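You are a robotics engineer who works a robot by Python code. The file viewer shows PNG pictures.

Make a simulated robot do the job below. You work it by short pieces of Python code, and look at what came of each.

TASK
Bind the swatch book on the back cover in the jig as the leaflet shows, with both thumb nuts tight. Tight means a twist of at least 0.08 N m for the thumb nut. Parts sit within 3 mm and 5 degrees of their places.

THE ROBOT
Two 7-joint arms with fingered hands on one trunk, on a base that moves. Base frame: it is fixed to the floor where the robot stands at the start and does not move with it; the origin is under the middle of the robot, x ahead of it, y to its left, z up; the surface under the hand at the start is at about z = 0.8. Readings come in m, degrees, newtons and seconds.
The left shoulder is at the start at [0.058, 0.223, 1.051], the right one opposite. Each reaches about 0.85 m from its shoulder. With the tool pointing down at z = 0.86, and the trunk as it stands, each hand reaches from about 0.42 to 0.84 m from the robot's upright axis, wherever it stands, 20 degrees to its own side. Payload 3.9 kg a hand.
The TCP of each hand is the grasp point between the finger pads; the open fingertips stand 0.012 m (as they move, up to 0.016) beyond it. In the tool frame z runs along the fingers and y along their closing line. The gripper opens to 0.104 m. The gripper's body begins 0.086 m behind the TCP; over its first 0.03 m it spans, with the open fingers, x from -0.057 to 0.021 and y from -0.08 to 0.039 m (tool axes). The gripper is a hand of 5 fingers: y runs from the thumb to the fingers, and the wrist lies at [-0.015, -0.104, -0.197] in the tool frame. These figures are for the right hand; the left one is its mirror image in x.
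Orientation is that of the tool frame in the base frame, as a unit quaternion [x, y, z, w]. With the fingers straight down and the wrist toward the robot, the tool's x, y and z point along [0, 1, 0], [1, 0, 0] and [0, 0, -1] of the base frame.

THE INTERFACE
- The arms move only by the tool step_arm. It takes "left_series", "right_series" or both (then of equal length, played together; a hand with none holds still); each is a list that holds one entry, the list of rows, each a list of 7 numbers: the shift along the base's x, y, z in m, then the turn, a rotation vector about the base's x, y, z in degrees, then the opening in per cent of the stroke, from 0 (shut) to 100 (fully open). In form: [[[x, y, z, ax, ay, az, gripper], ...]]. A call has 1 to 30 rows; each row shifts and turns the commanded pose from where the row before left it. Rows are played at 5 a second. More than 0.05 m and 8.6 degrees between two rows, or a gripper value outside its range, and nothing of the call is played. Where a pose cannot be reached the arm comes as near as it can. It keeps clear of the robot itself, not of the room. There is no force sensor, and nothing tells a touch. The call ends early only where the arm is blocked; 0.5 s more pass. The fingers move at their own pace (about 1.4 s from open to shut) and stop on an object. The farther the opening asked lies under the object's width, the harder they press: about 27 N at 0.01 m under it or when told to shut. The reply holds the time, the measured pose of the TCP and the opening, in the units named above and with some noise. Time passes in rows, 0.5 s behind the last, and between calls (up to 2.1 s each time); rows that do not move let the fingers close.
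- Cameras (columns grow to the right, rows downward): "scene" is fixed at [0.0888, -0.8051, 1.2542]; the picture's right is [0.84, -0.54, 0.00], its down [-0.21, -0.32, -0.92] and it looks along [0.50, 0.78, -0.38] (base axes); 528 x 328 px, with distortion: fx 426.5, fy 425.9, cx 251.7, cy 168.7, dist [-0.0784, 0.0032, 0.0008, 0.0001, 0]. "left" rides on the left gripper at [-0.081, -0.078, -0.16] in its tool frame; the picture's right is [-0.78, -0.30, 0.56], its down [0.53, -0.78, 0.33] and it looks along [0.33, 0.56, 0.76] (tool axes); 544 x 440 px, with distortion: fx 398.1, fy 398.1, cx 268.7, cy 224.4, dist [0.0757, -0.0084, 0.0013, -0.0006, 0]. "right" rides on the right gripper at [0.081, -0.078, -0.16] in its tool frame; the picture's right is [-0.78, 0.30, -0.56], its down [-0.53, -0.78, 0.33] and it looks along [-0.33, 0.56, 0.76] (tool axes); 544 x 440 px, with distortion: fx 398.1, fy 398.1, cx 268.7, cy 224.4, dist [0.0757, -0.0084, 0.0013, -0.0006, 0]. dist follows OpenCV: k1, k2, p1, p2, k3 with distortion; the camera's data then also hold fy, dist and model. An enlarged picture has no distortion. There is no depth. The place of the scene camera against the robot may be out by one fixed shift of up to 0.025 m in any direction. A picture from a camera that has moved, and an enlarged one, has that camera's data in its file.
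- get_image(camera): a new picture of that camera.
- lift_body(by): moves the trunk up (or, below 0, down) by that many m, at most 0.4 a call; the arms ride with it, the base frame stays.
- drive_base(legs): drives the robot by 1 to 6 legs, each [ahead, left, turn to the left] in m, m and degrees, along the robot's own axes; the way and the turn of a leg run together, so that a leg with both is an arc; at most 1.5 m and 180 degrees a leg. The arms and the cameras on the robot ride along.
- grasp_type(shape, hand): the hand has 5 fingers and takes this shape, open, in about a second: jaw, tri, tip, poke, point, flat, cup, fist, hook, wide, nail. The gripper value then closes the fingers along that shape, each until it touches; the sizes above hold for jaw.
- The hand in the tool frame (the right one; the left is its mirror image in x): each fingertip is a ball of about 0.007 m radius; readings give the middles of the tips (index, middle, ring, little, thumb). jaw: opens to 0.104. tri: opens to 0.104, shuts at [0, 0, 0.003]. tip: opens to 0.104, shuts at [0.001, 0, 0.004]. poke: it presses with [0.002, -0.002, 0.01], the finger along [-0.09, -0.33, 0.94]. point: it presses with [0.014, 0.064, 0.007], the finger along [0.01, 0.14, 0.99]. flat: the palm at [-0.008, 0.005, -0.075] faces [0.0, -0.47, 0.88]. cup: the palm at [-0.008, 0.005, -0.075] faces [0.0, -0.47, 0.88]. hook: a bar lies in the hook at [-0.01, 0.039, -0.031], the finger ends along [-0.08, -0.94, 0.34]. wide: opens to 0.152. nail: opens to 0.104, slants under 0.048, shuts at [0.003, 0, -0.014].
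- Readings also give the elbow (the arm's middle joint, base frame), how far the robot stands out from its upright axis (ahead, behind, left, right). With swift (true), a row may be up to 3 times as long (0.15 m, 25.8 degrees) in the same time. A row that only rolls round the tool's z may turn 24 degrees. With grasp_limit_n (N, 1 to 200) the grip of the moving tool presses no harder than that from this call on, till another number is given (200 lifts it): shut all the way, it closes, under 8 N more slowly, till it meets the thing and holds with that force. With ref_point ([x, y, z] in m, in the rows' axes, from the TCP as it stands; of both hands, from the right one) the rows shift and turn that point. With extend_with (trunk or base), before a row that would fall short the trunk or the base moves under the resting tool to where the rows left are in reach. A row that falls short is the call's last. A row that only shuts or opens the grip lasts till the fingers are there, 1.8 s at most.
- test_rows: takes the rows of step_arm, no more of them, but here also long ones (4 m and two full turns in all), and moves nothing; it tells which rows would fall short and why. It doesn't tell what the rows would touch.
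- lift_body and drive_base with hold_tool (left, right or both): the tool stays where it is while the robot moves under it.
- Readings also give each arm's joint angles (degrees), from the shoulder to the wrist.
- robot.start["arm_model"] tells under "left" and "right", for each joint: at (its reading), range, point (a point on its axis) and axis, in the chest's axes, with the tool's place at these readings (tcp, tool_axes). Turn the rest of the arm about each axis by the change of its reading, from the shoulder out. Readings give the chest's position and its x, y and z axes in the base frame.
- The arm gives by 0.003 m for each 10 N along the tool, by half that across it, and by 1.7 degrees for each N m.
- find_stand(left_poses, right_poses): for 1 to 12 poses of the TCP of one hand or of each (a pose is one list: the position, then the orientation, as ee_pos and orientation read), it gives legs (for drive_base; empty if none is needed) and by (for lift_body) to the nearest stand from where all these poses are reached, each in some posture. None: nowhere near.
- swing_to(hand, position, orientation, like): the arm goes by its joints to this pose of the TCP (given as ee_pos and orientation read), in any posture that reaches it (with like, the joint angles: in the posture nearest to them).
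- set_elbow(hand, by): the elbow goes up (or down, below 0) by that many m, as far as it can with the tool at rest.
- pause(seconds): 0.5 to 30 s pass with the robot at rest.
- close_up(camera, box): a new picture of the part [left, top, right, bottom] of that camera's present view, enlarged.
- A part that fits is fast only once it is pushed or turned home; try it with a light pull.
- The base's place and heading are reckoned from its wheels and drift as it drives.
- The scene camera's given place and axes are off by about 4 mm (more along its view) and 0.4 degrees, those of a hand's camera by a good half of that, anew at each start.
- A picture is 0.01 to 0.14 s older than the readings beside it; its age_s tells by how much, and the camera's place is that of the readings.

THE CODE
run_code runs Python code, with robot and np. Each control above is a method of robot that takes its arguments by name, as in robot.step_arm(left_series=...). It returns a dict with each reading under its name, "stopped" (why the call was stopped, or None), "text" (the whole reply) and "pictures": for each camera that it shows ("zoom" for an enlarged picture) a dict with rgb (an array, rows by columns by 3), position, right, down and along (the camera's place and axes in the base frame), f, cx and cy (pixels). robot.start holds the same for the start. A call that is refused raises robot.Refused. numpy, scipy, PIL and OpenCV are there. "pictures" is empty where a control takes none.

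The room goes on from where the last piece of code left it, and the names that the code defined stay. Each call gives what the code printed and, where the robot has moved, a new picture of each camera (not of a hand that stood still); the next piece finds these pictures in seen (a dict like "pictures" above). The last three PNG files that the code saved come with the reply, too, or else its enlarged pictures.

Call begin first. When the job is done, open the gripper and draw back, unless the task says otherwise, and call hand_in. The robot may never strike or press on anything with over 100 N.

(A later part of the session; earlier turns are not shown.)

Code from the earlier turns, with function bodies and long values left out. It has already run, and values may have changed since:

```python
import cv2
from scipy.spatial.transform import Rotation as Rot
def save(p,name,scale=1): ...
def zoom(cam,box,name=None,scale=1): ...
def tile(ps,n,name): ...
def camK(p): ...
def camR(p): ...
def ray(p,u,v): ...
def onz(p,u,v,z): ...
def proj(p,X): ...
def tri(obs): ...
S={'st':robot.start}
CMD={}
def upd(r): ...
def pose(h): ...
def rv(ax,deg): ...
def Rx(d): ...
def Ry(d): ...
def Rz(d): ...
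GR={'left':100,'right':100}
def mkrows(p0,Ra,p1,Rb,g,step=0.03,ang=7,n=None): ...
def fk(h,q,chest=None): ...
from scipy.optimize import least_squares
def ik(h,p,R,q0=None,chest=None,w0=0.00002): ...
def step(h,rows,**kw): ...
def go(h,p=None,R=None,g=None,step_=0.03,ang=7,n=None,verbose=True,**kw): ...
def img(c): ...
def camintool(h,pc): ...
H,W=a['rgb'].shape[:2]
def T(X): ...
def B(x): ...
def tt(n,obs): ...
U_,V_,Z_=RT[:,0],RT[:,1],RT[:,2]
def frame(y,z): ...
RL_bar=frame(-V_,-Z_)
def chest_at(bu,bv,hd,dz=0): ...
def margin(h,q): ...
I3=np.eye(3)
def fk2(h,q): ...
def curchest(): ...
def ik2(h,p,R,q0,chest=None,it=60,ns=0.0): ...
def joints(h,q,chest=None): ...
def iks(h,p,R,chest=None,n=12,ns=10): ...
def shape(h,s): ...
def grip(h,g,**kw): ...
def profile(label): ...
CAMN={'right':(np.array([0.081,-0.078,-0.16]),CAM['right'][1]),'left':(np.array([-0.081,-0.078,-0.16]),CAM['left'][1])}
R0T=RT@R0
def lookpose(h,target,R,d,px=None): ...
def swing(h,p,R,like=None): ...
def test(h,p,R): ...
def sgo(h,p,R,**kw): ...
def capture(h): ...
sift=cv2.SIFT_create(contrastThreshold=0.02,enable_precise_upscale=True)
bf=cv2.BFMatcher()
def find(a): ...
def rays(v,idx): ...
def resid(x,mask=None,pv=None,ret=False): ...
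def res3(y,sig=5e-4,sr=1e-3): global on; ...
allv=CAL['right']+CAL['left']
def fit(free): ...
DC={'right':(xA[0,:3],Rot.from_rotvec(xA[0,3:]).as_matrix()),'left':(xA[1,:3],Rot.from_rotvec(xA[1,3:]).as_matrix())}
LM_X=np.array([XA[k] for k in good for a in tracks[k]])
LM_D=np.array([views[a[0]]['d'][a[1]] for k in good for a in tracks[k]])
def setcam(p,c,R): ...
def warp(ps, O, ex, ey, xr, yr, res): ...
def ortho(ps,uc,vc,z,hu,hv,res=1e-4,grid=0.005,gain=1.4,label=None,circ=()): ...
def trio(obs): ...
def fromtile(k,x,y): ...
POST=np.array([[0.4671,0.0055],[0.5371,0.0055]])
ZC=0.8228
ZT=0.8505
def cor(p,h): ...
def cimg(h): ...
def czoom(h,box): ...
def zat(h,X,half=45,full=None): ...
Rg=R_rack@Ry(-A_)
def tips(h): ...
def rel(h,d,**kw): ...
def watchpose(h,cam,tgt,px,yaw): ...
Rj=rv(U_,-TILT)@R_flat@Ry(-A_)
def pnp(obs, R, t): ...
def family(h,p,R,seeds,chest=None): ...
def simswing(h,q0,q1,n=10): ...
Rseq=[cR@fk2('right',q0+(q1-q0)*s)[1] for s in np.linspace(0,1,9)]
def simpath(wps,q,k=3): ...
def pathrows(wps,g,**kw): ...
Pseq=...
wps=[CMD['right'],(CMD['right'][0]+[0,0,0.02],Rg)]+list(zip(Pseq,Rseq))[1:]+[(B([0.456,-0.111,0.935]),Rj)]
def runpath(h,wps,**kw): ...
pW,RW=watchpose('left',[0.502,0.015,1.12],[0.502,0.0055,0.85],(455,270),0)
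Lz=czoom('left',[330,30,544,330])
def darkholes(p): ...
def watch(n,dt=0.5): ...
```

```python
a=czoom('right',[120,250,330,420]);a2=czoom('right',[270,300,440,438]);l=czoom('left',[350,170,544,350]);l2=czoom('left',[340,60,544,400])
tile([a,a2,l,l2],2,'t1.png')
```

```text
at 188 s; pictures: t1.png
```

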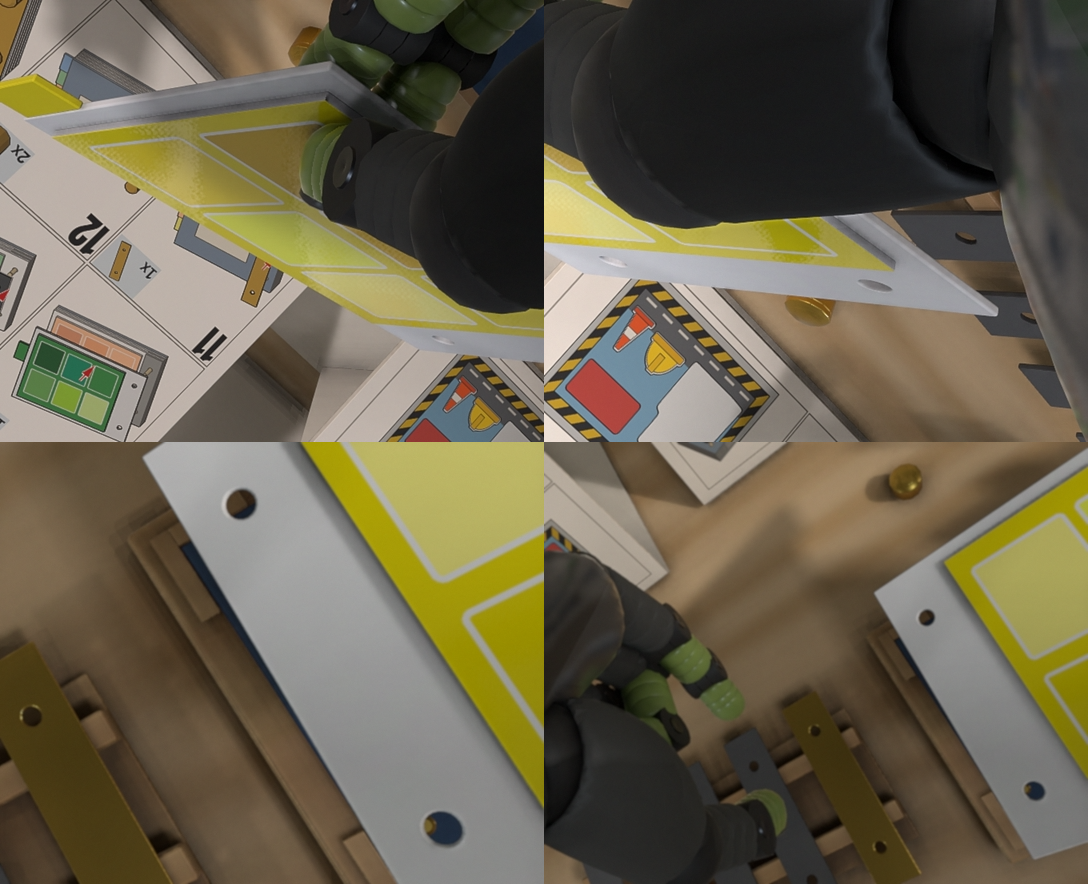

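```python
Rs_flat=np.array([-V_,U_,Z_]).T
obs=[(a,(.138,.055,0),(26,120)),(a,(.138,-.055,0),(329,67)),(a2,(-.012,-.055,0),(995-W,316)),(a2,(0,.035,0),(612-W,261)),(a2,(0,-.035,0),(875-W,285)),
(l,(0,.035,0),(240,504-H)),(l,(0,-.035,0),(442,828-H)),(l,(-.012,.055,0),(143,456-H)),(l2,(-.012,-.055,0),(1034-W,859-H))]
Rs,ts,e=pnp(obs,rv(U_,-11)@Rs_flat,B([0.507,0.004,0.907]));print(T(ts),T(np.degrees(Rot.from_matrix(Rs@Rs_flat.T).as_rotvec())),e)
print(tri([(a2,612-W,261),(l,240,504-H)]),tri([(a2,875-W,285),(l,442,828-H)]))
print('holes',T(ts+Rs@[0,.035,0]),T(ts+Rs@[0,-.035,0]))
def mview(ps,R,t,z,xr,yr,res=2e-4):
    im=warp(ps,t+R@[0,0,z],R[:,0],-R[:,1],xr,(-yr[1],-yr[0]),res).copy()
    for k in np.arange(np.ceil(xr[0]*100),xr[1]*100): cv2.line(im,(int(round((k/100-xr[0])/res)),0),(int(round((k/100-xr[0])/res)),2000),(255,0,0) if k==0 else (90,90,255),1)
    for k in np.arange(np.ceil(yr[0]*100),yr[1]*100): cv2.line(im,(0,int(round((yr[1]-k/100)/res))),(2000,int(round((yr[1]-k/100)/res))),(255,0,0) if k==0 else (90,90,255),1)
    return im
tile([mview([a,a2],Rs,ts,0.002,(-.02,.15),(-.06,.06)),mview([l2,l],Rs,ts,0.002,(-.02,.15),(-.06,.06))],1,'t1.png')
for nm,ob in [('panel near/bind',[(a2,894-W,270)]),('panel far/bind',[(l2,944-W,562-H)])]:
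    p_,u,v=ob[0];o,w=ray(p_,u,v)
    for z in [0.0015,0.002,0.0025]:
        oo=Rs.T@(o-ts);ww=Rs.T@w;print(nm,oo+ww*(z-oo[2])/ww[2])
```

```text
[0.508  0.0039 0.9069] [-12.6345   1.2073  -1.9204] [ 0.7 -0.6  0.5  1.   4.8  0.8  4.2  0.9  1.3  0.7 -0.1 -3.2  2.6 -4.8 -1.9 -1.9  1.  -2.3]
(array([ 0.5251, -0.1381,  0.9065]), [0.0008, 0.0008]) (array([ 0.4583, -0.117 ,  0.9074]), [0.0006, 0.0006])
holes [0.5429 0.0027 0.9063] [0.473  0.0052 0.9075]
panel near/bind [ 0.0149 -0.0479  0.0015]
panel near/bind [ 0.0164 -0.0489  0.002 ]
panel near/bind [ 0.018  -0.0498  0.0025]
panel far/bind [0.0159 0.0483 0.0015]
panel far/bind [0.0159 0.0482 0.002 ]
panel far/bind [0.016  0.048  0.0025]
at 188 s; pictures: t1.png
```

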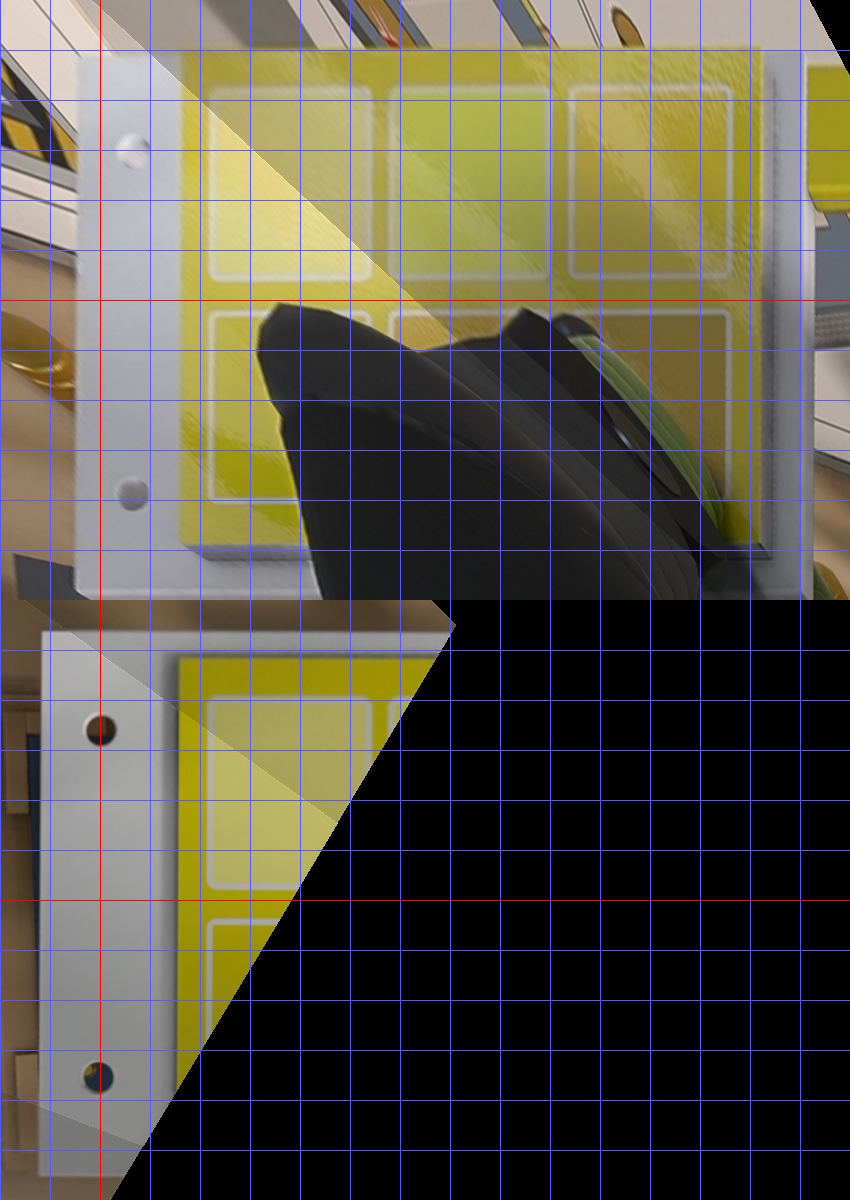

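```python
def refine(h,boxes,verbose=True):
    Ns=[];Xs=[]
    for b in boxes:
        z=czoom(h,b);k,d=sift.detectAndCompute(cv2.cvtColor(z['rgb'],cv2.COLOR_RGB2GRAY),None)
        if d is None: continue
        d=np.sqrt(d/d.sum(1,keepdims=True)).astype(np.float32);xy=np.array([x.pt for x in k])
        ms=bf.match(d,LM_D);i=np.array([m.queryIdx for m in ms if m.distance<0.35]);j=np.array([m.trainIdx for m in ms if m.distance<0.35])
        if len(i)==0: continue
        ok=np.linalg.norm(proj(z,LM_X[j])-xy[i],axis=1)<z['f']*0.012
        Ns.append((xy[i][ok]-[z['cx'],z['cy']])/z['f']);Xs.append(LM_X[j][ok])
    c,R=np.array(z['position']),camR(z)
    N=np.vstack(Ns);X=np.vstack(Xs)
    if len(N)<12: print('few landmarks',len(N));return c,R
    def f(x):
        Xc=(X-c-x[:3])@(Rot.from_rotvec(x[3:]).as_matrix()@R)
        return np.r_[((Xc[:,:2]/Xc[:,2:]-N)*800/0.4).ravel(),x[:3]/8e-4,x[3:]/8e-4]
    s=least_squares(f,np.zeros(6),loss='soft_l1',x_scale=1e-3)
    if verbose: print('refine',h,len(N),(T(s.x[:3])*1e3).round(2),np.degrees(s.x[3:]).round(3),round(float(np.median(np.abs(s.fun))*0.4),2))
    return c+s.x[:3],Rot.from_rotvec(s.x[3:]).as_matrix()@R
LB=[[0,0,240,195],[160,0,400,195]]
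for i in range(2): WL=refine('left',LB)
def wz(h,box,Wc): return setcam(zoom(h,box),*Wc)
l=wz('left',[300,190,544,400],WL)
save(ortho(l,0.5,0.04,0.817,0.065,0.065,res=2e-4,circ=[(.467,.0805,.00325),(.537,.0805,.00325)]),'t1.png')
def holesL(z=0.87,box=[350,170,544,350]):
    p=wz('left',box,WL);hs=darkholes(p)
    if len(hs)!=2: print('holes?',hs);return None,p
    for k in range(3):
        X=[onz(p,*h_[:2],z) for h_ in hs];z=p['position'][2]-(p['position'][2]-z)*0.07/np.linalg.norm(X[0]-X[1])
    return np.array([T(X[1]),T(X[0])]),p
print(holesL()[0])
```

```text
refine left 122 [ 0.56 -0.78 -0.54] [-0.025  0.016 -0.019] 0.27
refine left 122 [ 0.66 -0.91 -0.61] [-0.003  0.015 -0.006] 0.26
[[0.4728 0.0049 0.9064]
 [0.5427 0.0019 0.9064]]
at 188 s; pictures: t1.png
```

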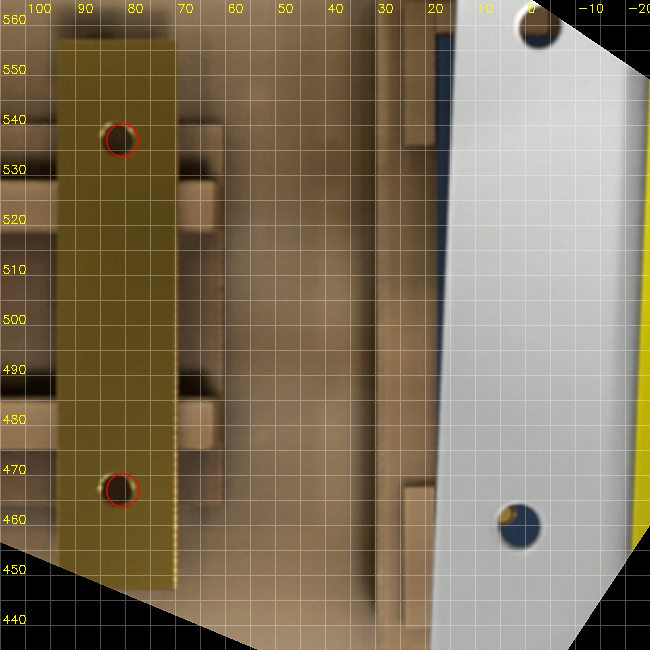

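```python
def correct(h,Hs,z,extra=I3,gain=1.0,**kw):
    mid=Hs.mean(0);d=Hs[1]-Hs[0];yaw=-np.degrees(np.arctan2(d[1],d[0]))
    dR=Rz(yaw*gain)@extra;tg=np.r_[mid[:2]+gain*(POST.mean(0)-mid[:2]),z]
    p,R=CMD[h];return go(h,B(tg)+dR@(p-B(mid)),dR@R,verbose=False,**kw)
def show(Hs): print('err mm',((Hs[:,:2]-POST)*1e3).round(2).tolist(),'z',Hs[:,2].round(4))
Hs,p=holesL();correct('right',Hs,0.872,extra=rv(V_,-1.2)@rv(U_,1.0),step_=0.006)
robot.pause(seconds=0.5);Hs,p=holesL();show(Hs)
correct('right',Hs,0.858,step_=0.004);robot.pause(seconds=0.5);WL=refine('left',LB);Hs,p=holesL();show(Hs)
def holeview(z,Wc=None,h='left',half=26,hw=0.009):
    f=setcam(img(h),*(Wc or WL));out=[]
    for k in (1,0):
        X=B([*POST[k],z]);c=proj(f,X)[0];x=np.clip(c[0],45,544-45);y=np.clip(c[1],37,440-37)
        p=wz(h,[x-45,y-37,x+45,y+37],Wc or WL)
        out.append(ortho(p,*POST[k],z,hw,hw,res=5e-5,grid=None,circ=[(*POST[k],0.0025)]))
    return out
tile(holeview(ZT)+[czoom('right',[270,300,440,438]),zoom('scene',[170,170,310,270])],2,'t1.png')
```

```text
err mm [[2.47, 0.92], [2.44, -0.92]] z [0.8724 0.8724]
refine left 118 [ 0.62 -0.8  -0.59] [-0.017  0.016 -0.019] 0.24
err mm [[-5.39, -1.06], [-5.44, 1.49]] z [0.8609 0.8609]
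at 193 s; pictures: scene, right, t1.png
```

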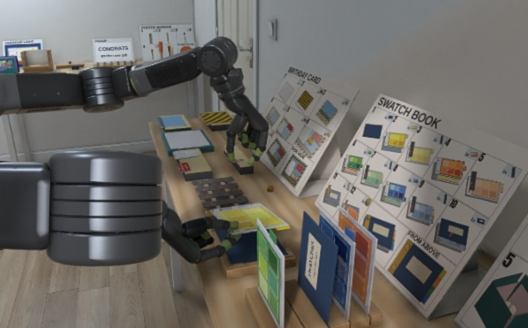

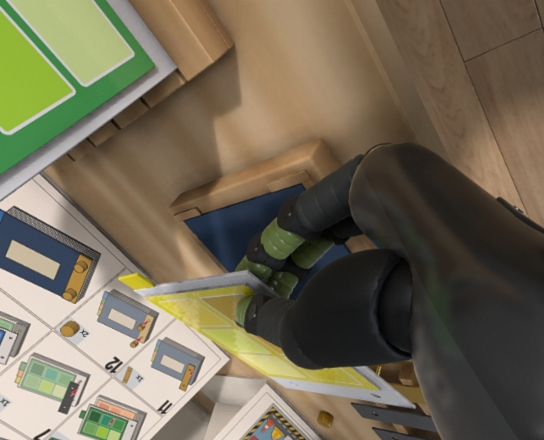

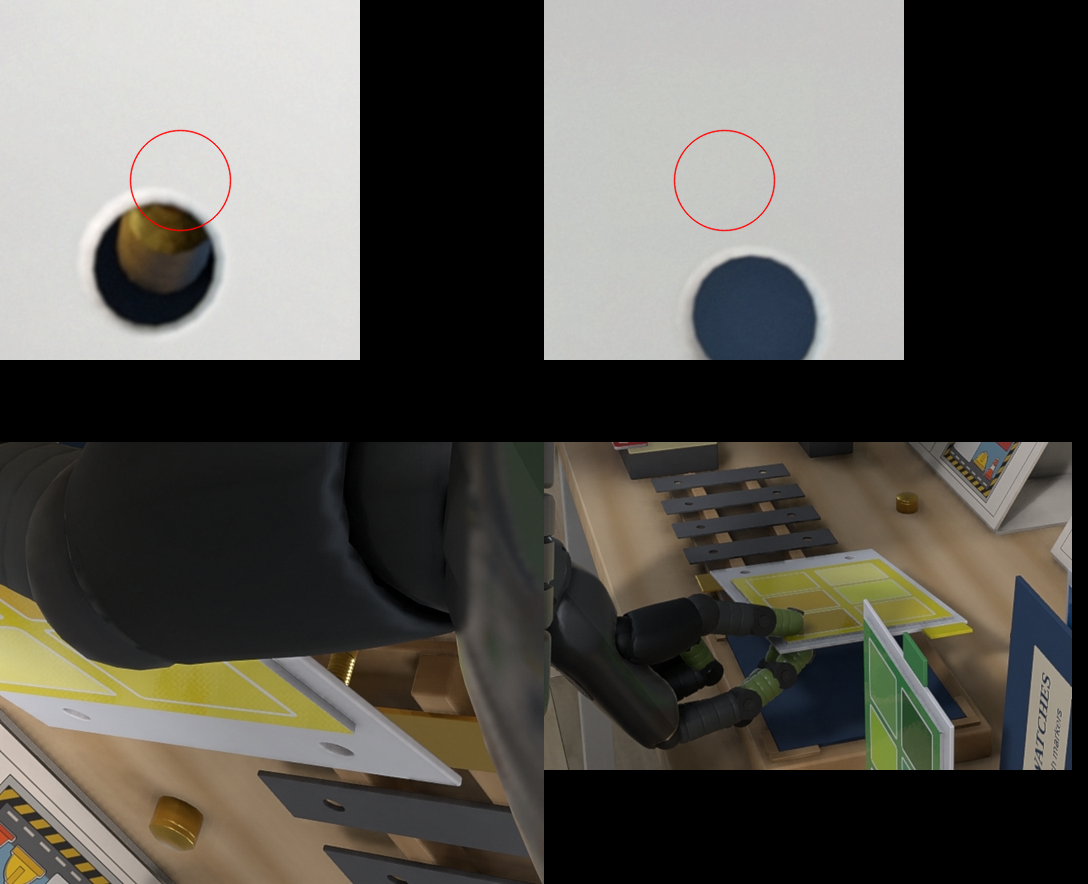

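```python
def stat(tag=''):
    Hs,p=holesL();s=S['st'];a,b=pose('right')
    print(tag,s['clock'],None if Hs is None else ((Hs[:,:2]-POST)*1e3).round(2).tolist(),None if Hs is None else round(Hs[0,2],4),'ft',(np.array(s['right_fingertips'])[[0,1,4]]*1e3).round(1).tolist(),'rot',T(np.degrees(Rot.from_matrix(b@CMD['right'][1].T).as_rotvec())).round(1));return Hs
stat('start')
for i in range(4): upd(robot.pause(seconds=0.7));stat('pause')
for i in range(4): rel('right',[0,0,0],verbose=False);stat('zero row')
for i in range(4): rel('right',[0.001,0,0],verbose=False);stat('+1mm u')
save(holesL()[1],'t1.png')
```

```text
start 192.0 [[-5.39, -1.06], [-5.44, 1.49]] 0.8609 ft [[9.2, 6.5, 5.0], [-8.1, 7.5, 3.9], [0.5, -7.9, 3.3]] rot [ 0.2  0.1 -0.2]
pause 193.2 [[-5.31, -1.05], [-5.36, 1.49]] 0.861 ft [[9.2, 6.5, 5.0], [-8.1, 7.5, 3.9], [0.5, -7.9, 3.3]] rot [ 0.2  0.1 -0.2]
pause 193.9 [[-5.35, -0.99], [-5.39, 1.52]] 0.861 ft [[9.2, 6.5, 5.0], [-8.1, 7.5, 3.9], [0.5, -7.9, 3.3]] rot [ 0.2  0.1 -0.2]
pause 194.6 [[-2.74, -0.26], [-2.75, 0.97]] 0.8631 ft [[9.2, 6.5, 5.0], [-8.9, 7.0, 3.7], [0.0, -7.3, 3.4]] rot [ 0.2  0.1 -0.2]
pause 195.3 [[-2.74, -0.27], [-2.75, 0.97]] 0.8631 ft [[9.2, 6.5, 5.0], [-8.9, 7.0, 3.7], [0.0, -7.3, 3.4]] rot [ 0.2  0.1 -0.2]
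zero row 195.6 [[-2.73, -0.26], [-2.75, 0.97]] 0.8631 ft [[9.2, 6.5, 5.0], [-8.9, 7.0, 3.7], [0.0, -7.3, 3.4]] rot [ 0.2  0.1 -0.2]
zero row 195.9 [[-2.73, -0.27], [-2.74, 0.95]] 0.8631 ft [[9.2, 6.5, 5.0], [-8.9, 7.0, 3.7], [0.0, -7.3, 3.4]] rot [ 0.2  0.1 -0.2]
zero row 196.2 [[-2.74, -0.26], [-2.75, 0.98]] 0.8632 ft [[9.2, 6.5, 5.0], [-8.9, 7.0, 3.7], [0.0, -7.3, 3.4]] rot [ 0.2  0.1 -0.2]
zero row 196.5 [[-2.72, -0.26], [-2.74, 0.98]] 0.8632 ft [[9.2, 6.5, 5.0], [-8.9, 7.0, 3.7], [0.0, -7.3, 3.4]] rot [ 0.2  0.1 -0.2]
+1mm u 197.2 [[-1.68, 0.18], [-1.69, 1.4]] 0.8627 ft [[9.2, 6.5, 5.0], [-8.9, 7.0, 3.7], [0.0, -7.3, 3.4]] rot [ 0.2  0.1 -0.2]
+1mm u 197.7 [[-0.08, -0.16], [-0.09, 0.84]] 0.86 ft [[9.2, 6.5, 5.0], [-8.9, 7.0, 3.7], [0.0, -7.3, 3.4]] rot [ 0.2  0.1 -0.2]
+1mm u 198.3 [[1.11, 0.37], [1.1, 1.36]] 0.8608 ft [[9.2, 6.5, 5.0], [-8.9, 7.0, 3.7], [0.0, -7.3, 3.4]] rot [ 0.2  0.1 -0.2]
+1mm u 198.5 [[1.14, 0.49], [1.13, 1.51]] 0.8607 ft [[9.2, 6.5, 5.0], [-8.9, 7.0, 3.7], [0.0, -7.3, 3.4]] rot [ 0.2  0.1 -0.2]
at 199 s; pictures: scene, right, t1.png
```

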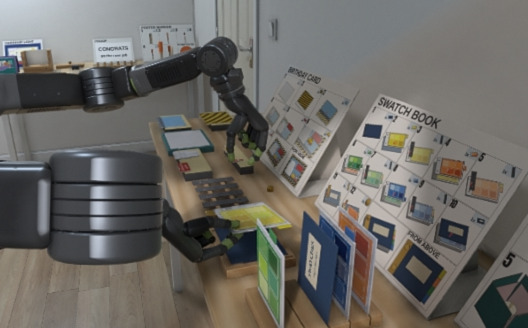

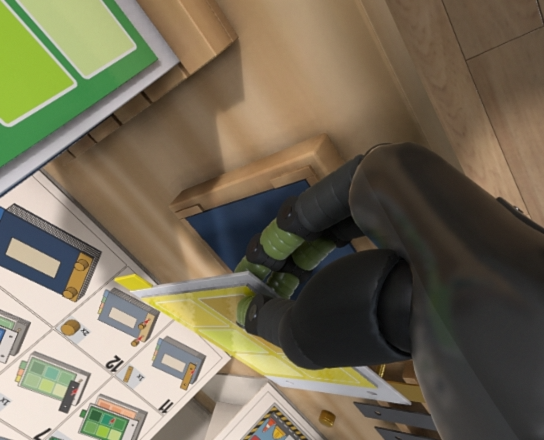

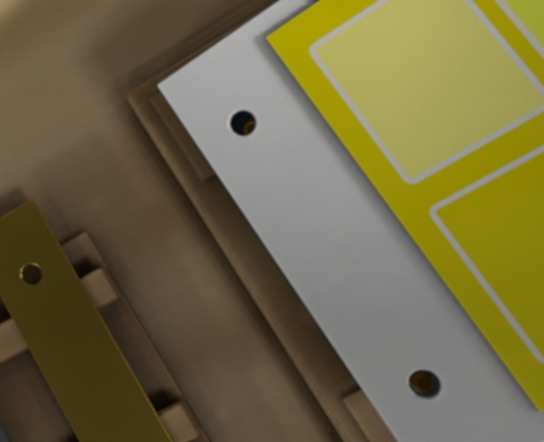

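```python
def darkholes(p):
    rgb=p['rgb'];g=cv2.cvtColor(rgb,cv2.COLOR_RGB2GRAY).astype(np.float32)
    bg=cv2.medianBlur(g.astype(np.uint8),61).astype(np.float32)
    s0=(rgb.max(2)-rgb.min(2));sat=cv2.medianBlur(s0,61)
    m=(((g<0.72*bg)|(s0>45))&(sat<22)&(bg>80)).astype(np.uint8)
    cs,_=cv2.findContours(m,cv2.RETR_EXTERNAL,cv2.CHAIN_APPROX_NONE);out=[]
    for c in cs:
        c=cv2.convexHull(c);A=cv2.contourArea(c)
        if A<200 or len(c)<6: continue
        (x,y),(a,b),_=cv2.fitEllipse(c)
        if min(a,b)/max(a,b)>0.7 and max(a,b)<50: out.append((x,y,(a+b)/2))
    return sorted(out,key=lambda o:o[1])
def servo(zh,depth,n=10,tol=0.0006,h='right',meas=None):
    for i in range(n):
        Hs,p=(meas or holesL)()
        if Hs is None: return False
        e=np.linalg.norm(Hs[:,:2]-POST,axis=1).max();show(Hs)
        if e<tol and Hs[:,2].mean()<zh+0.003:
            p0,R=CMD[h];go(h,p0+[0,0,-(Hs[:,2].mean()-zh)-depth],R,step_=0.004,verbose=False);return True
        correct(h,Hs,zh,gain=0.85,step_=0.004)
        upd(robot.pause(seconds=0.5))
    return False
ok=servo(0.856,0.012);print(ok)
upd(robot.pause(seconds=0.5));stat()
tile(holeview(ZT)+[czoom('right',[270,300,440,438]),zoom('scene',[170,170,310,270])],2,'t1.png')
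```

```text
err mm [[1.13, 0.49], [1.13, 1.52]] z [0.8607 0.8607]
holes? [(245.3559112548828, 124.7696762084961, 25.152539253234863), (420.9270324707031, 381.69012451171875, 29.314523696899414), (535.1837158203125, 417.8295593261719, 15.274604320526123)]
False
holes? [(245.5100860595703, 124.08936309814453, 25.18601417541504), (421.1102600097656, 380.9971923828125, 29.408153533935547), (533.7989501953125, 412.5267639160156, 9.607484817504883)]
 200.3 None None ft [[9.2, 6.5, 5.0], [-8.9, 7.0, 3.7], [0.0, -7.3, 3.4]] rot [0.  0.1 0.2]
at 200 s; pictures: scene, right, t1.png
```

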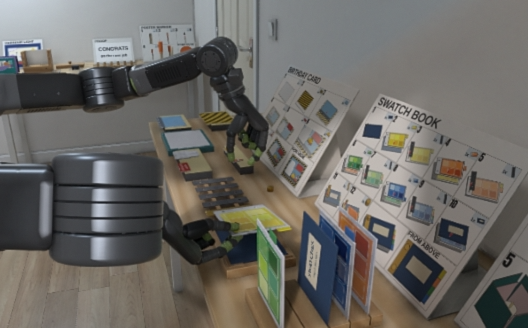

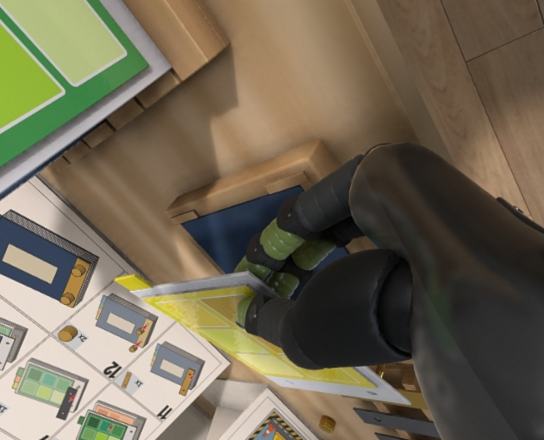

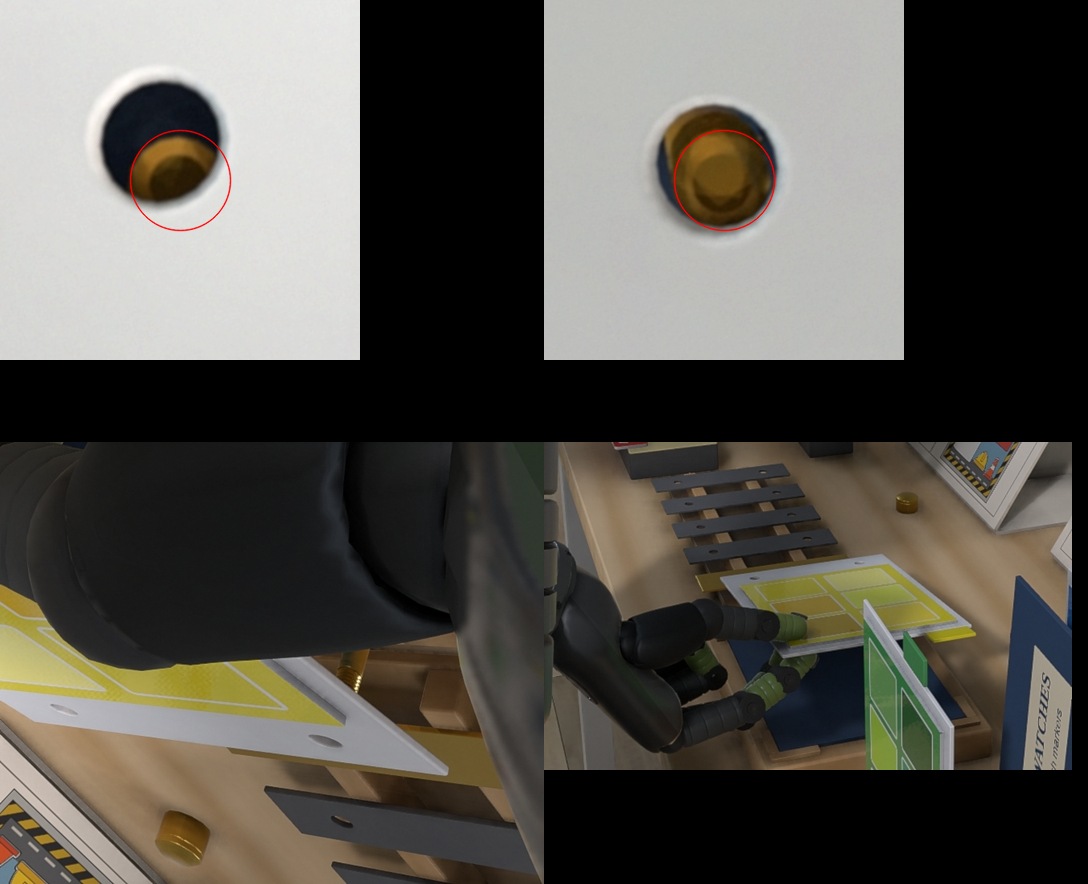

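```python
_dh=darkholes
def darkholes(p): return [o for o in _dh(p) if o[2]>19 and 25<o[0]<519]
ok=servo(0.855,0.012,tol=0.0009);print(ok)
upd(robot.pause(seconds=0.5));stat()
tile(holeview(ZT)+[czoom('right',[270,300,440,438]),zoom('scene',[170,170,310,270])],2,'t1.png')
```

```text
err mm [[1.22, 0.62], [1.21, 1.05]] z [0.8555 0.8555]
err mm [[0.36, -0.6], [0.36, -0.78]] z [0.855 0.855]
True
 202.8 [[-0.0, -0.12], [-0.01, 0.39]] 0.8463 ft [[9.2, 6.5, 5.0], [-8.9, 7.0, 3.7], [0.0, -7.3, 3.4]] rot [0.1 0.2 0.1]
at 203 s; pictures: scene, right, t1.png
```

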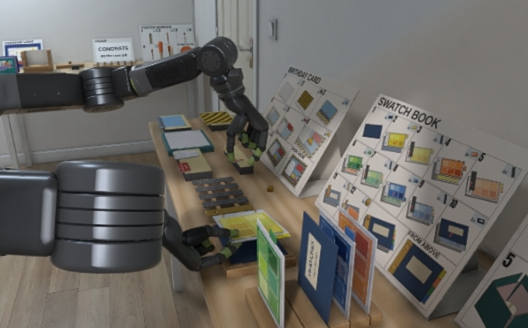

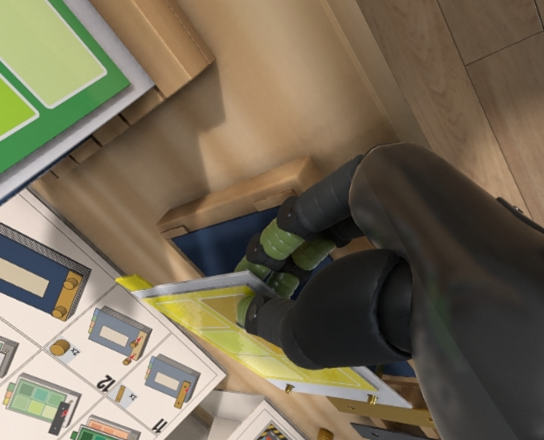

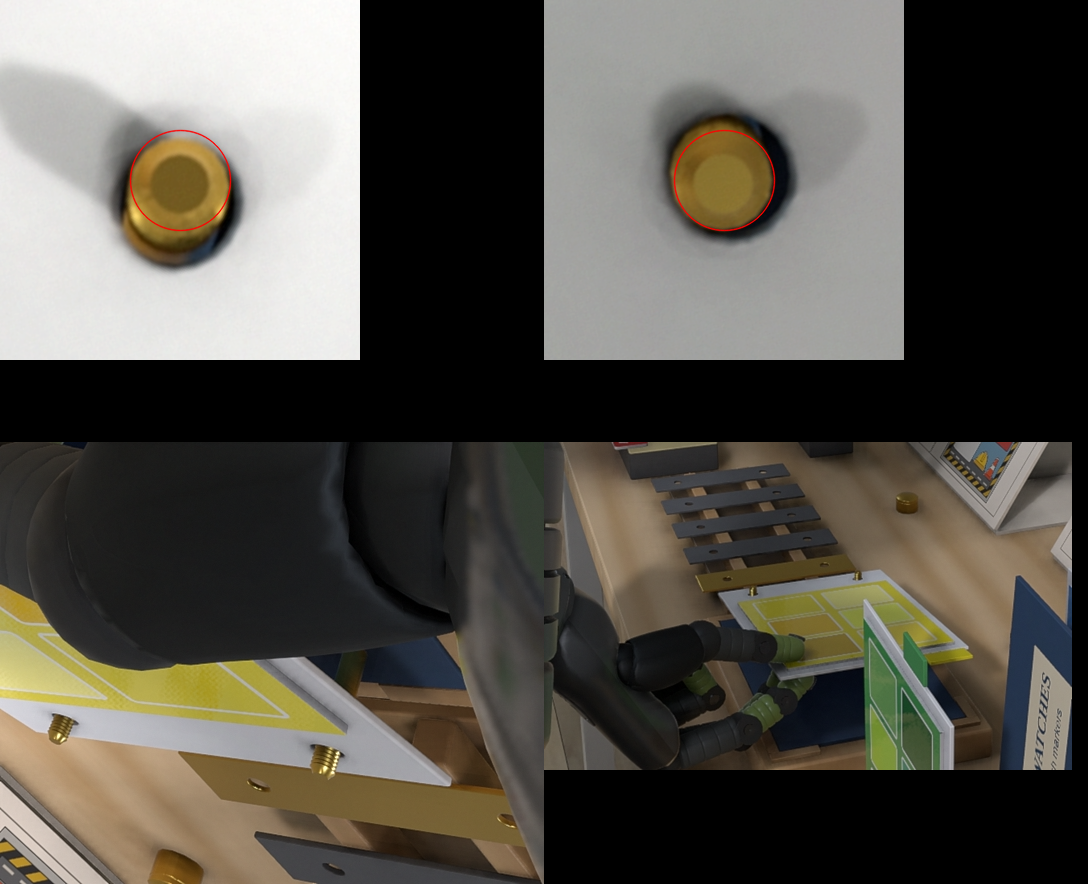

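```python
print(T(CMD['right'][0]),T(pose('right')[0]),tips('right'),T(CMD['right'][1].T))
tile([zoom('scene',[185,205,273,268]),czoom('right',[200,160,380,306])],2,'t1.png')
```

```text
[ 0.4553 -0.1136  0.8659] [ 0.4559 -0.112   0.8663] [[ 0.463  -0.1208  0.8614]
 [ 0.4577 -0.1038  0.8578]
 [ 0.3867 -0.1019  0.8672]
 [ 0.3784 -0.0914  0.8665]
 [ 0.4591 -0.11    0.8734]] [[ 0.2197 -0.9598  0.1746]
 [ 0.0295 -0.1724 -0.9846]
 [ 0.9751  0.2215 -0.0095]]
at 203 s; pictures: t1.png
```

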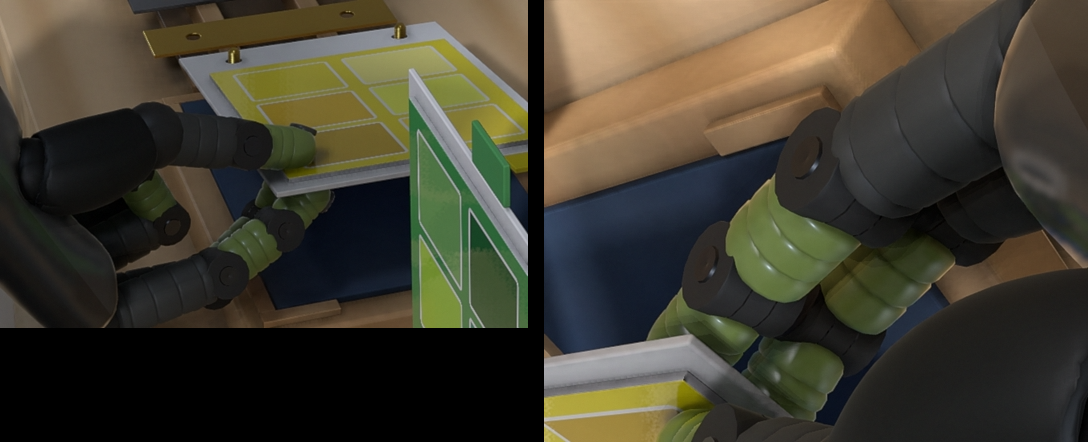

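```python
rel('right',[0,0,0.002],g=8,verbose=False);upd(robot.pause(seconds=0.5))
ims=[zoom('scene',[170,170,310,270])]
rel('right',[-0.008,0,-0.002],step_=0.003,verbose=False);ims.append(zoom('scene',[170,170,310,270]))
rel('right',[-0.008,0,-0.002],step_=0.002,verbose=False);ims.append(zoom('scene',[170,170,310,270]))
rel('right',[-0.02,0,0.0],step_=0.005);ims.append(zoom('scene',[170,170,310,270]))
tile(ims,2,'t1.png')
```

```text
right at [ 0.3765 -0.2181  0.8628] err [ 0.0009  0.0001 -0.0011] [ 0.1  0.2 -0. ] open 0.0088 q [92.7, 18.8, -116.0, 118.4, 21.0, -82.9, -80.2]
at 208 s; pictures: scene, right, t1.png
```

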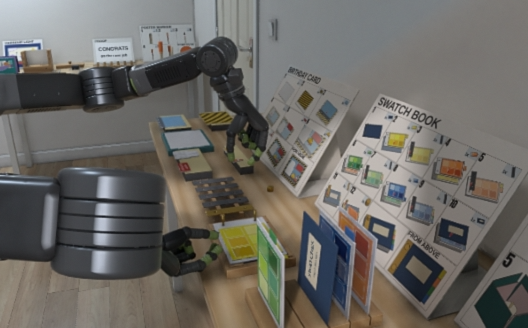

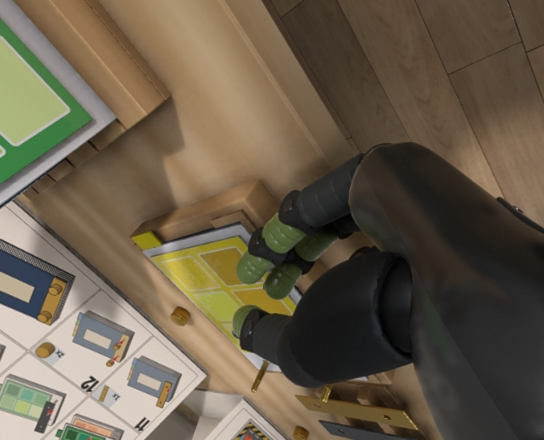

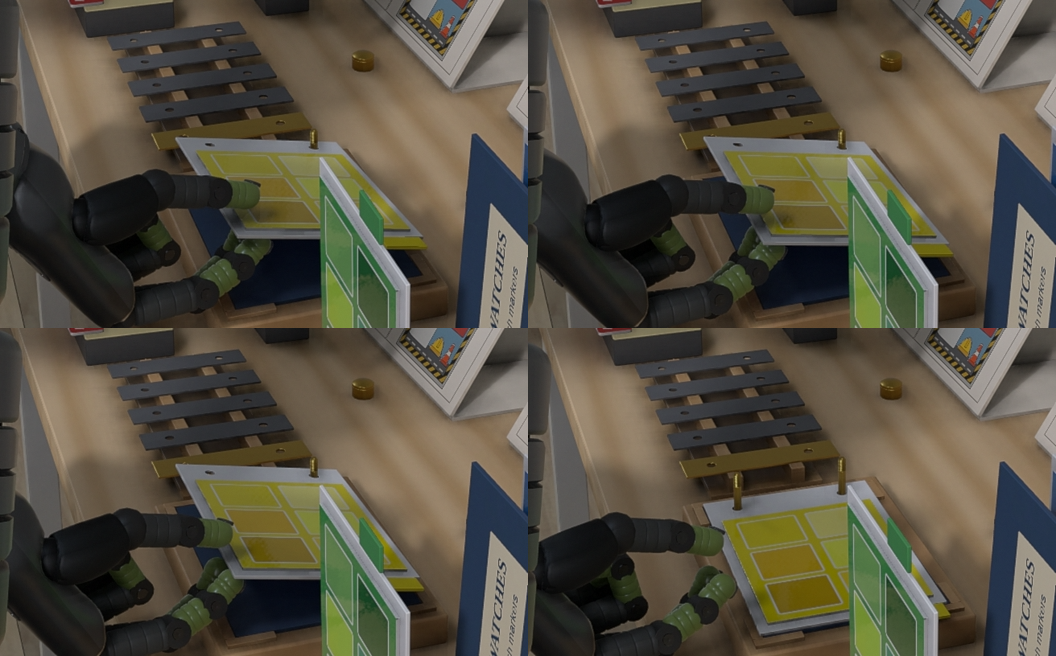

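```python
tile(holeview(ZC+0.002)+[wz('left',[330,120,544,400],WL)],3,'t1.png')
def aimpose(h,cam,tgt,px,R):
    w=np.array([(px[0]-268.7)/398.1,(px[1]-224.4)/398.1,1]);w/=np.linalg.norm(w)
    a=R@CAMN[h][1]@w;b=B(tgt)-B(cam);b/=np.linalg.norm(b)
    R=rv(np.cross(a,b),np.degrees(np.arccos(a@b)))@R
    return B(cam)-R@CAMN[h][0],R
for cam,px,Rb in [([0.26,-0.2,0.97],(150,330),Rj),([0.27,-0.22,0.98],(120,250),Rj),([0.30,-0.24,1.0],(120,150),Rseq[4]),([0.30,-0.24,1.0],(120,150),rv(U_,40)@R0T),([0.30,-0.22,0.99],(150,100),rv(V_,-40)@Rz(30)@R0T)]:
    p,R=aimpose('right',cam,[0.502,0.0055,0.845],px,Rb)
    q,e=ik2('right',p,R,[90,25,-90,110,40,-80,-40],ns=3);print(T(p).round(3),T(R.T).round(2).tolist(),q.round(0),round(e,4))
for v in [0.2525,0.0055]:
    q,e=ik2('left',B([0.502,v,0.83]),RL_bar,S['st']['left_joint angles'],ns=3);print(q.round(0),e)
```

```text
[ 0.358 -0.065  0.868] [[0.47, -0.88, 0.09], [-0.06, -0.13, -0.99], [0.88, 0.46, -0.11]] [  89.   22. -109.  127.   23.  -77.  -91.] 0.0
[ 0.341 -0.055  0.902] [[0.63, -0.78, -0.03], [-0.04, 0.01, -1.0], [0.78, 0.63, -0.02]] [  90.   31. -107.  133.   20.  -63.  -94.] 0.0
[ 0.474 -0.16   0.96 ] [[-0.74, 0.32, -0.59], [0.11, 0.93, 0.36], [0.66, 0.21, -0.72]] [ 70.  48. -64. 110.  67. -33. -29.] 0.0
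[ 0.393 -0.167  0.845] [[-0.11, 0.64, 0.76], [0.99, 0.04, 0.11], [0.04, 0.76, -0.64]] [ 32.  47. -42. 116.  50. -36.  61.] 0.0
[ 0.465 -0.182  0.891] [[-0.75, 0.64, -0.18], [0.54, 0.74, 0.4], [0.39, 0.2, -0.9]] [ 60.  47. -59. 109.  56. -40.   2.] 0.0
[ 77.  36. -57.  36. 101. -93. -93.] 1.7403838907691438e-05
[ 74.  22. -61.  57.  95. -78. -62.] 5.730885956020748e-06
at 208 s; pictures: t1.png
```

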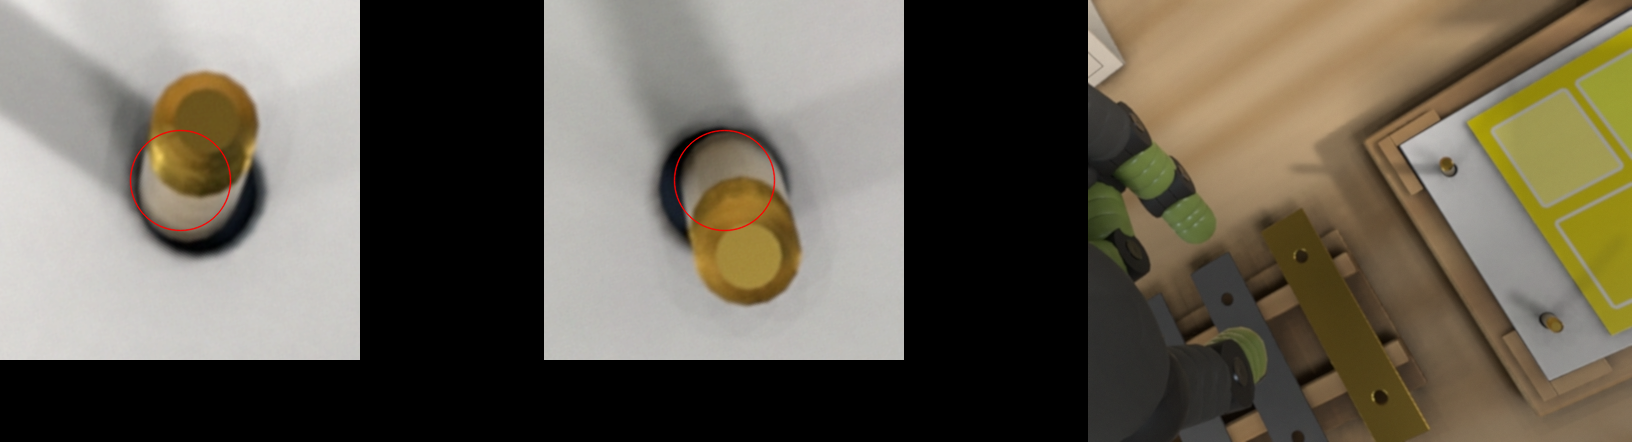

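```python
pRW,RRW=aimpose('right',[0.265,-0.2,0.98],[0.502,0.0055,0.845],(150,320),Rj)
rel('right',[-0.03,0,0.01],verbose=False)
sgo('right',pRW,RRW)
sgo('left',B([0.51,0.15,0.96]),Rz(-45)@R0T)
sgo('left',B([0.502,0.2525,0.92]),RL_bar)
sgo('left',B([0.502,0.2525,0.87]),RL_bar,g=28)
print(S['st']['left_fingertips'])
```

```text
right at [ 0.3307 -0.1535  0.8769] err [0.0004 0.0007 0.0006] [-0.2  0.3 -0. ] open 0.0076 q [95.9, 20.1, -112.7, 127.6, 28.2, -73.8, -87.0]
left at [0.5321 0.0124 0.9598] err [ 0.0007 -0.0005 -0.0002] [-0.1 -0.1  0. ] open 0.031 q [80.0, 45.3, -55.2, 80.8, 84.0, -75.1, -15.0]
left at [0.5512 0.1134 0.9207] err [ 0.001  -0.0006  0.0007] [ 0.   0.  -0.2] open 0.031 q [84.4, 37.3, -52.9, 39.9, 98.2, -101.3, -85.6]
left at [0.5524 0.1115 0.87  ] err [ 0.0022 -0.0025  0.    ] [ 0.2  0.1 -0.1] open 0.0296 q [79.8, 36.2, -52.4, 38.0, 97.0, -97.5, -89.5]
[[0.0001, 0.0209, 0.0045], [0.0092, -0.0025, -0.0477], [0.0251, -0.0072, -0.0552], [0.0374, -0.0079, -0.0624], [0.0, -0.0221, 0.0031]]
at 215 s; pictures: scene, right, left
```

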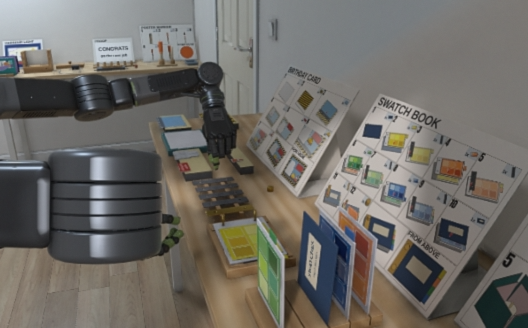

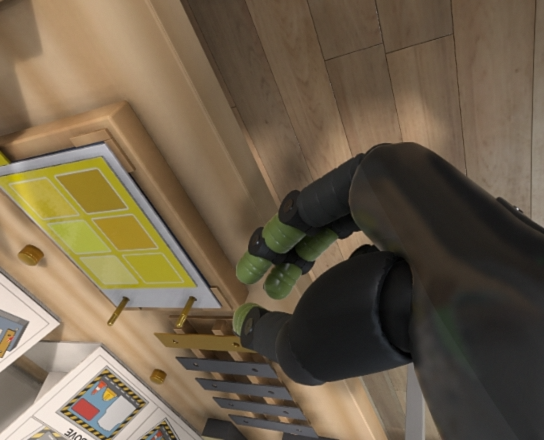

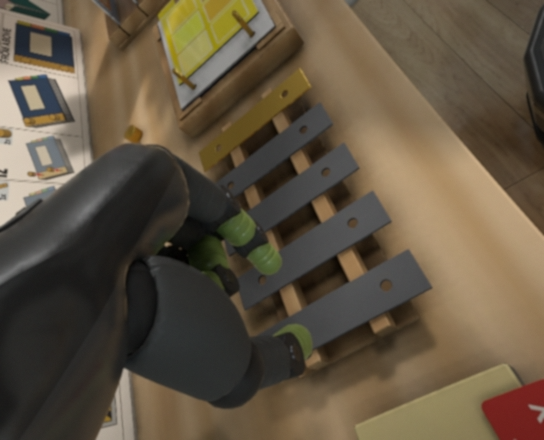

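```python
def drawpts(p,polys=(),balls=(),gain=1.3):
    im=np.clip(p['rgb']*gain,0,255).astype(np.uint8).copy()
    for X in polys: cv2.polylines(im,[np.round(proj(p,X)*16).astype(np.int32)],True,(255,0,0),1,cv2.LINE_AA,4)
    for X,r in balls:
        w=X-p['position'];w/=np.linalg.norm(w);e1=np.cross(w,[0.1,0.2,1]);e1/=np.linalg.norm(e1);e2=np.cross(w,e1)
        a=np.linspace(0,6.283,40)[:,None];cv2.polylines(im,[np.round(proj(p,X+r*(np.cos(a)*e1+np.sin(a)*e2))*16).astype(np.int32)],True,(0,255,255),1,cv2.LINE_AA,4)
    return im
def barpolys(R,t):
    a=np.linspace(0,6.283,24)
    return [np.array([[x,y,0] for x,y in[(-.012,-.055),(.012,-.055),(.012,.055),(-.012,.055)]])@R.T+t]+[np.c_[.00325*np.cos(a),y+.00325*np.sin(a),0*a]@R.T+t for y in(-.035,.035)]
def handpose(h,p):
    R=camR(p)@DC[h][1].T;c=p['position']-R@DC[h][0];Rh=R@CAMN[h][1].T;return c-Rh@CAMN[h][0],Rh
def ftips(h,p):
    a,R=handpose(h,p);return a+np.array(S['st'][h+'_fingertips'])@R.T
l=czoom('left',[220,170,450,390])
# triangulate bar holes from calibration views
for nm,v in [('s4',0.2525),('s3',0.2095)]:
    ims=[ortho(allv[i]['cz'],0.467,v,0.817,0.012,0.016,res=1e-4,label=str(i)) for i in [4,9,11,12,16,17]]+[ortho(l,0.467,v,0.817,0.012,0.016,res=1e-4,label='now')]
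    if nm=='s4': I=ims+[ims[0]*0]
    else: I+=ims
tile(I,4,'t2.png')
im=drawpts(l,barpolys(Rs_flat,B([0.502,0.2525,0.817]))+barpolys(Rs_flat,B([0.502,0.2095,0.817])),[(x,0.007) for x in ftips('left',l)[[0,4]]])
save(im,'t1.png',1.6);print(T(handpose('left',l)[0]))
```

```text
[0.5058 0.2513 0.8704]
at 215 s; pictures: t2.png, t1.png
```

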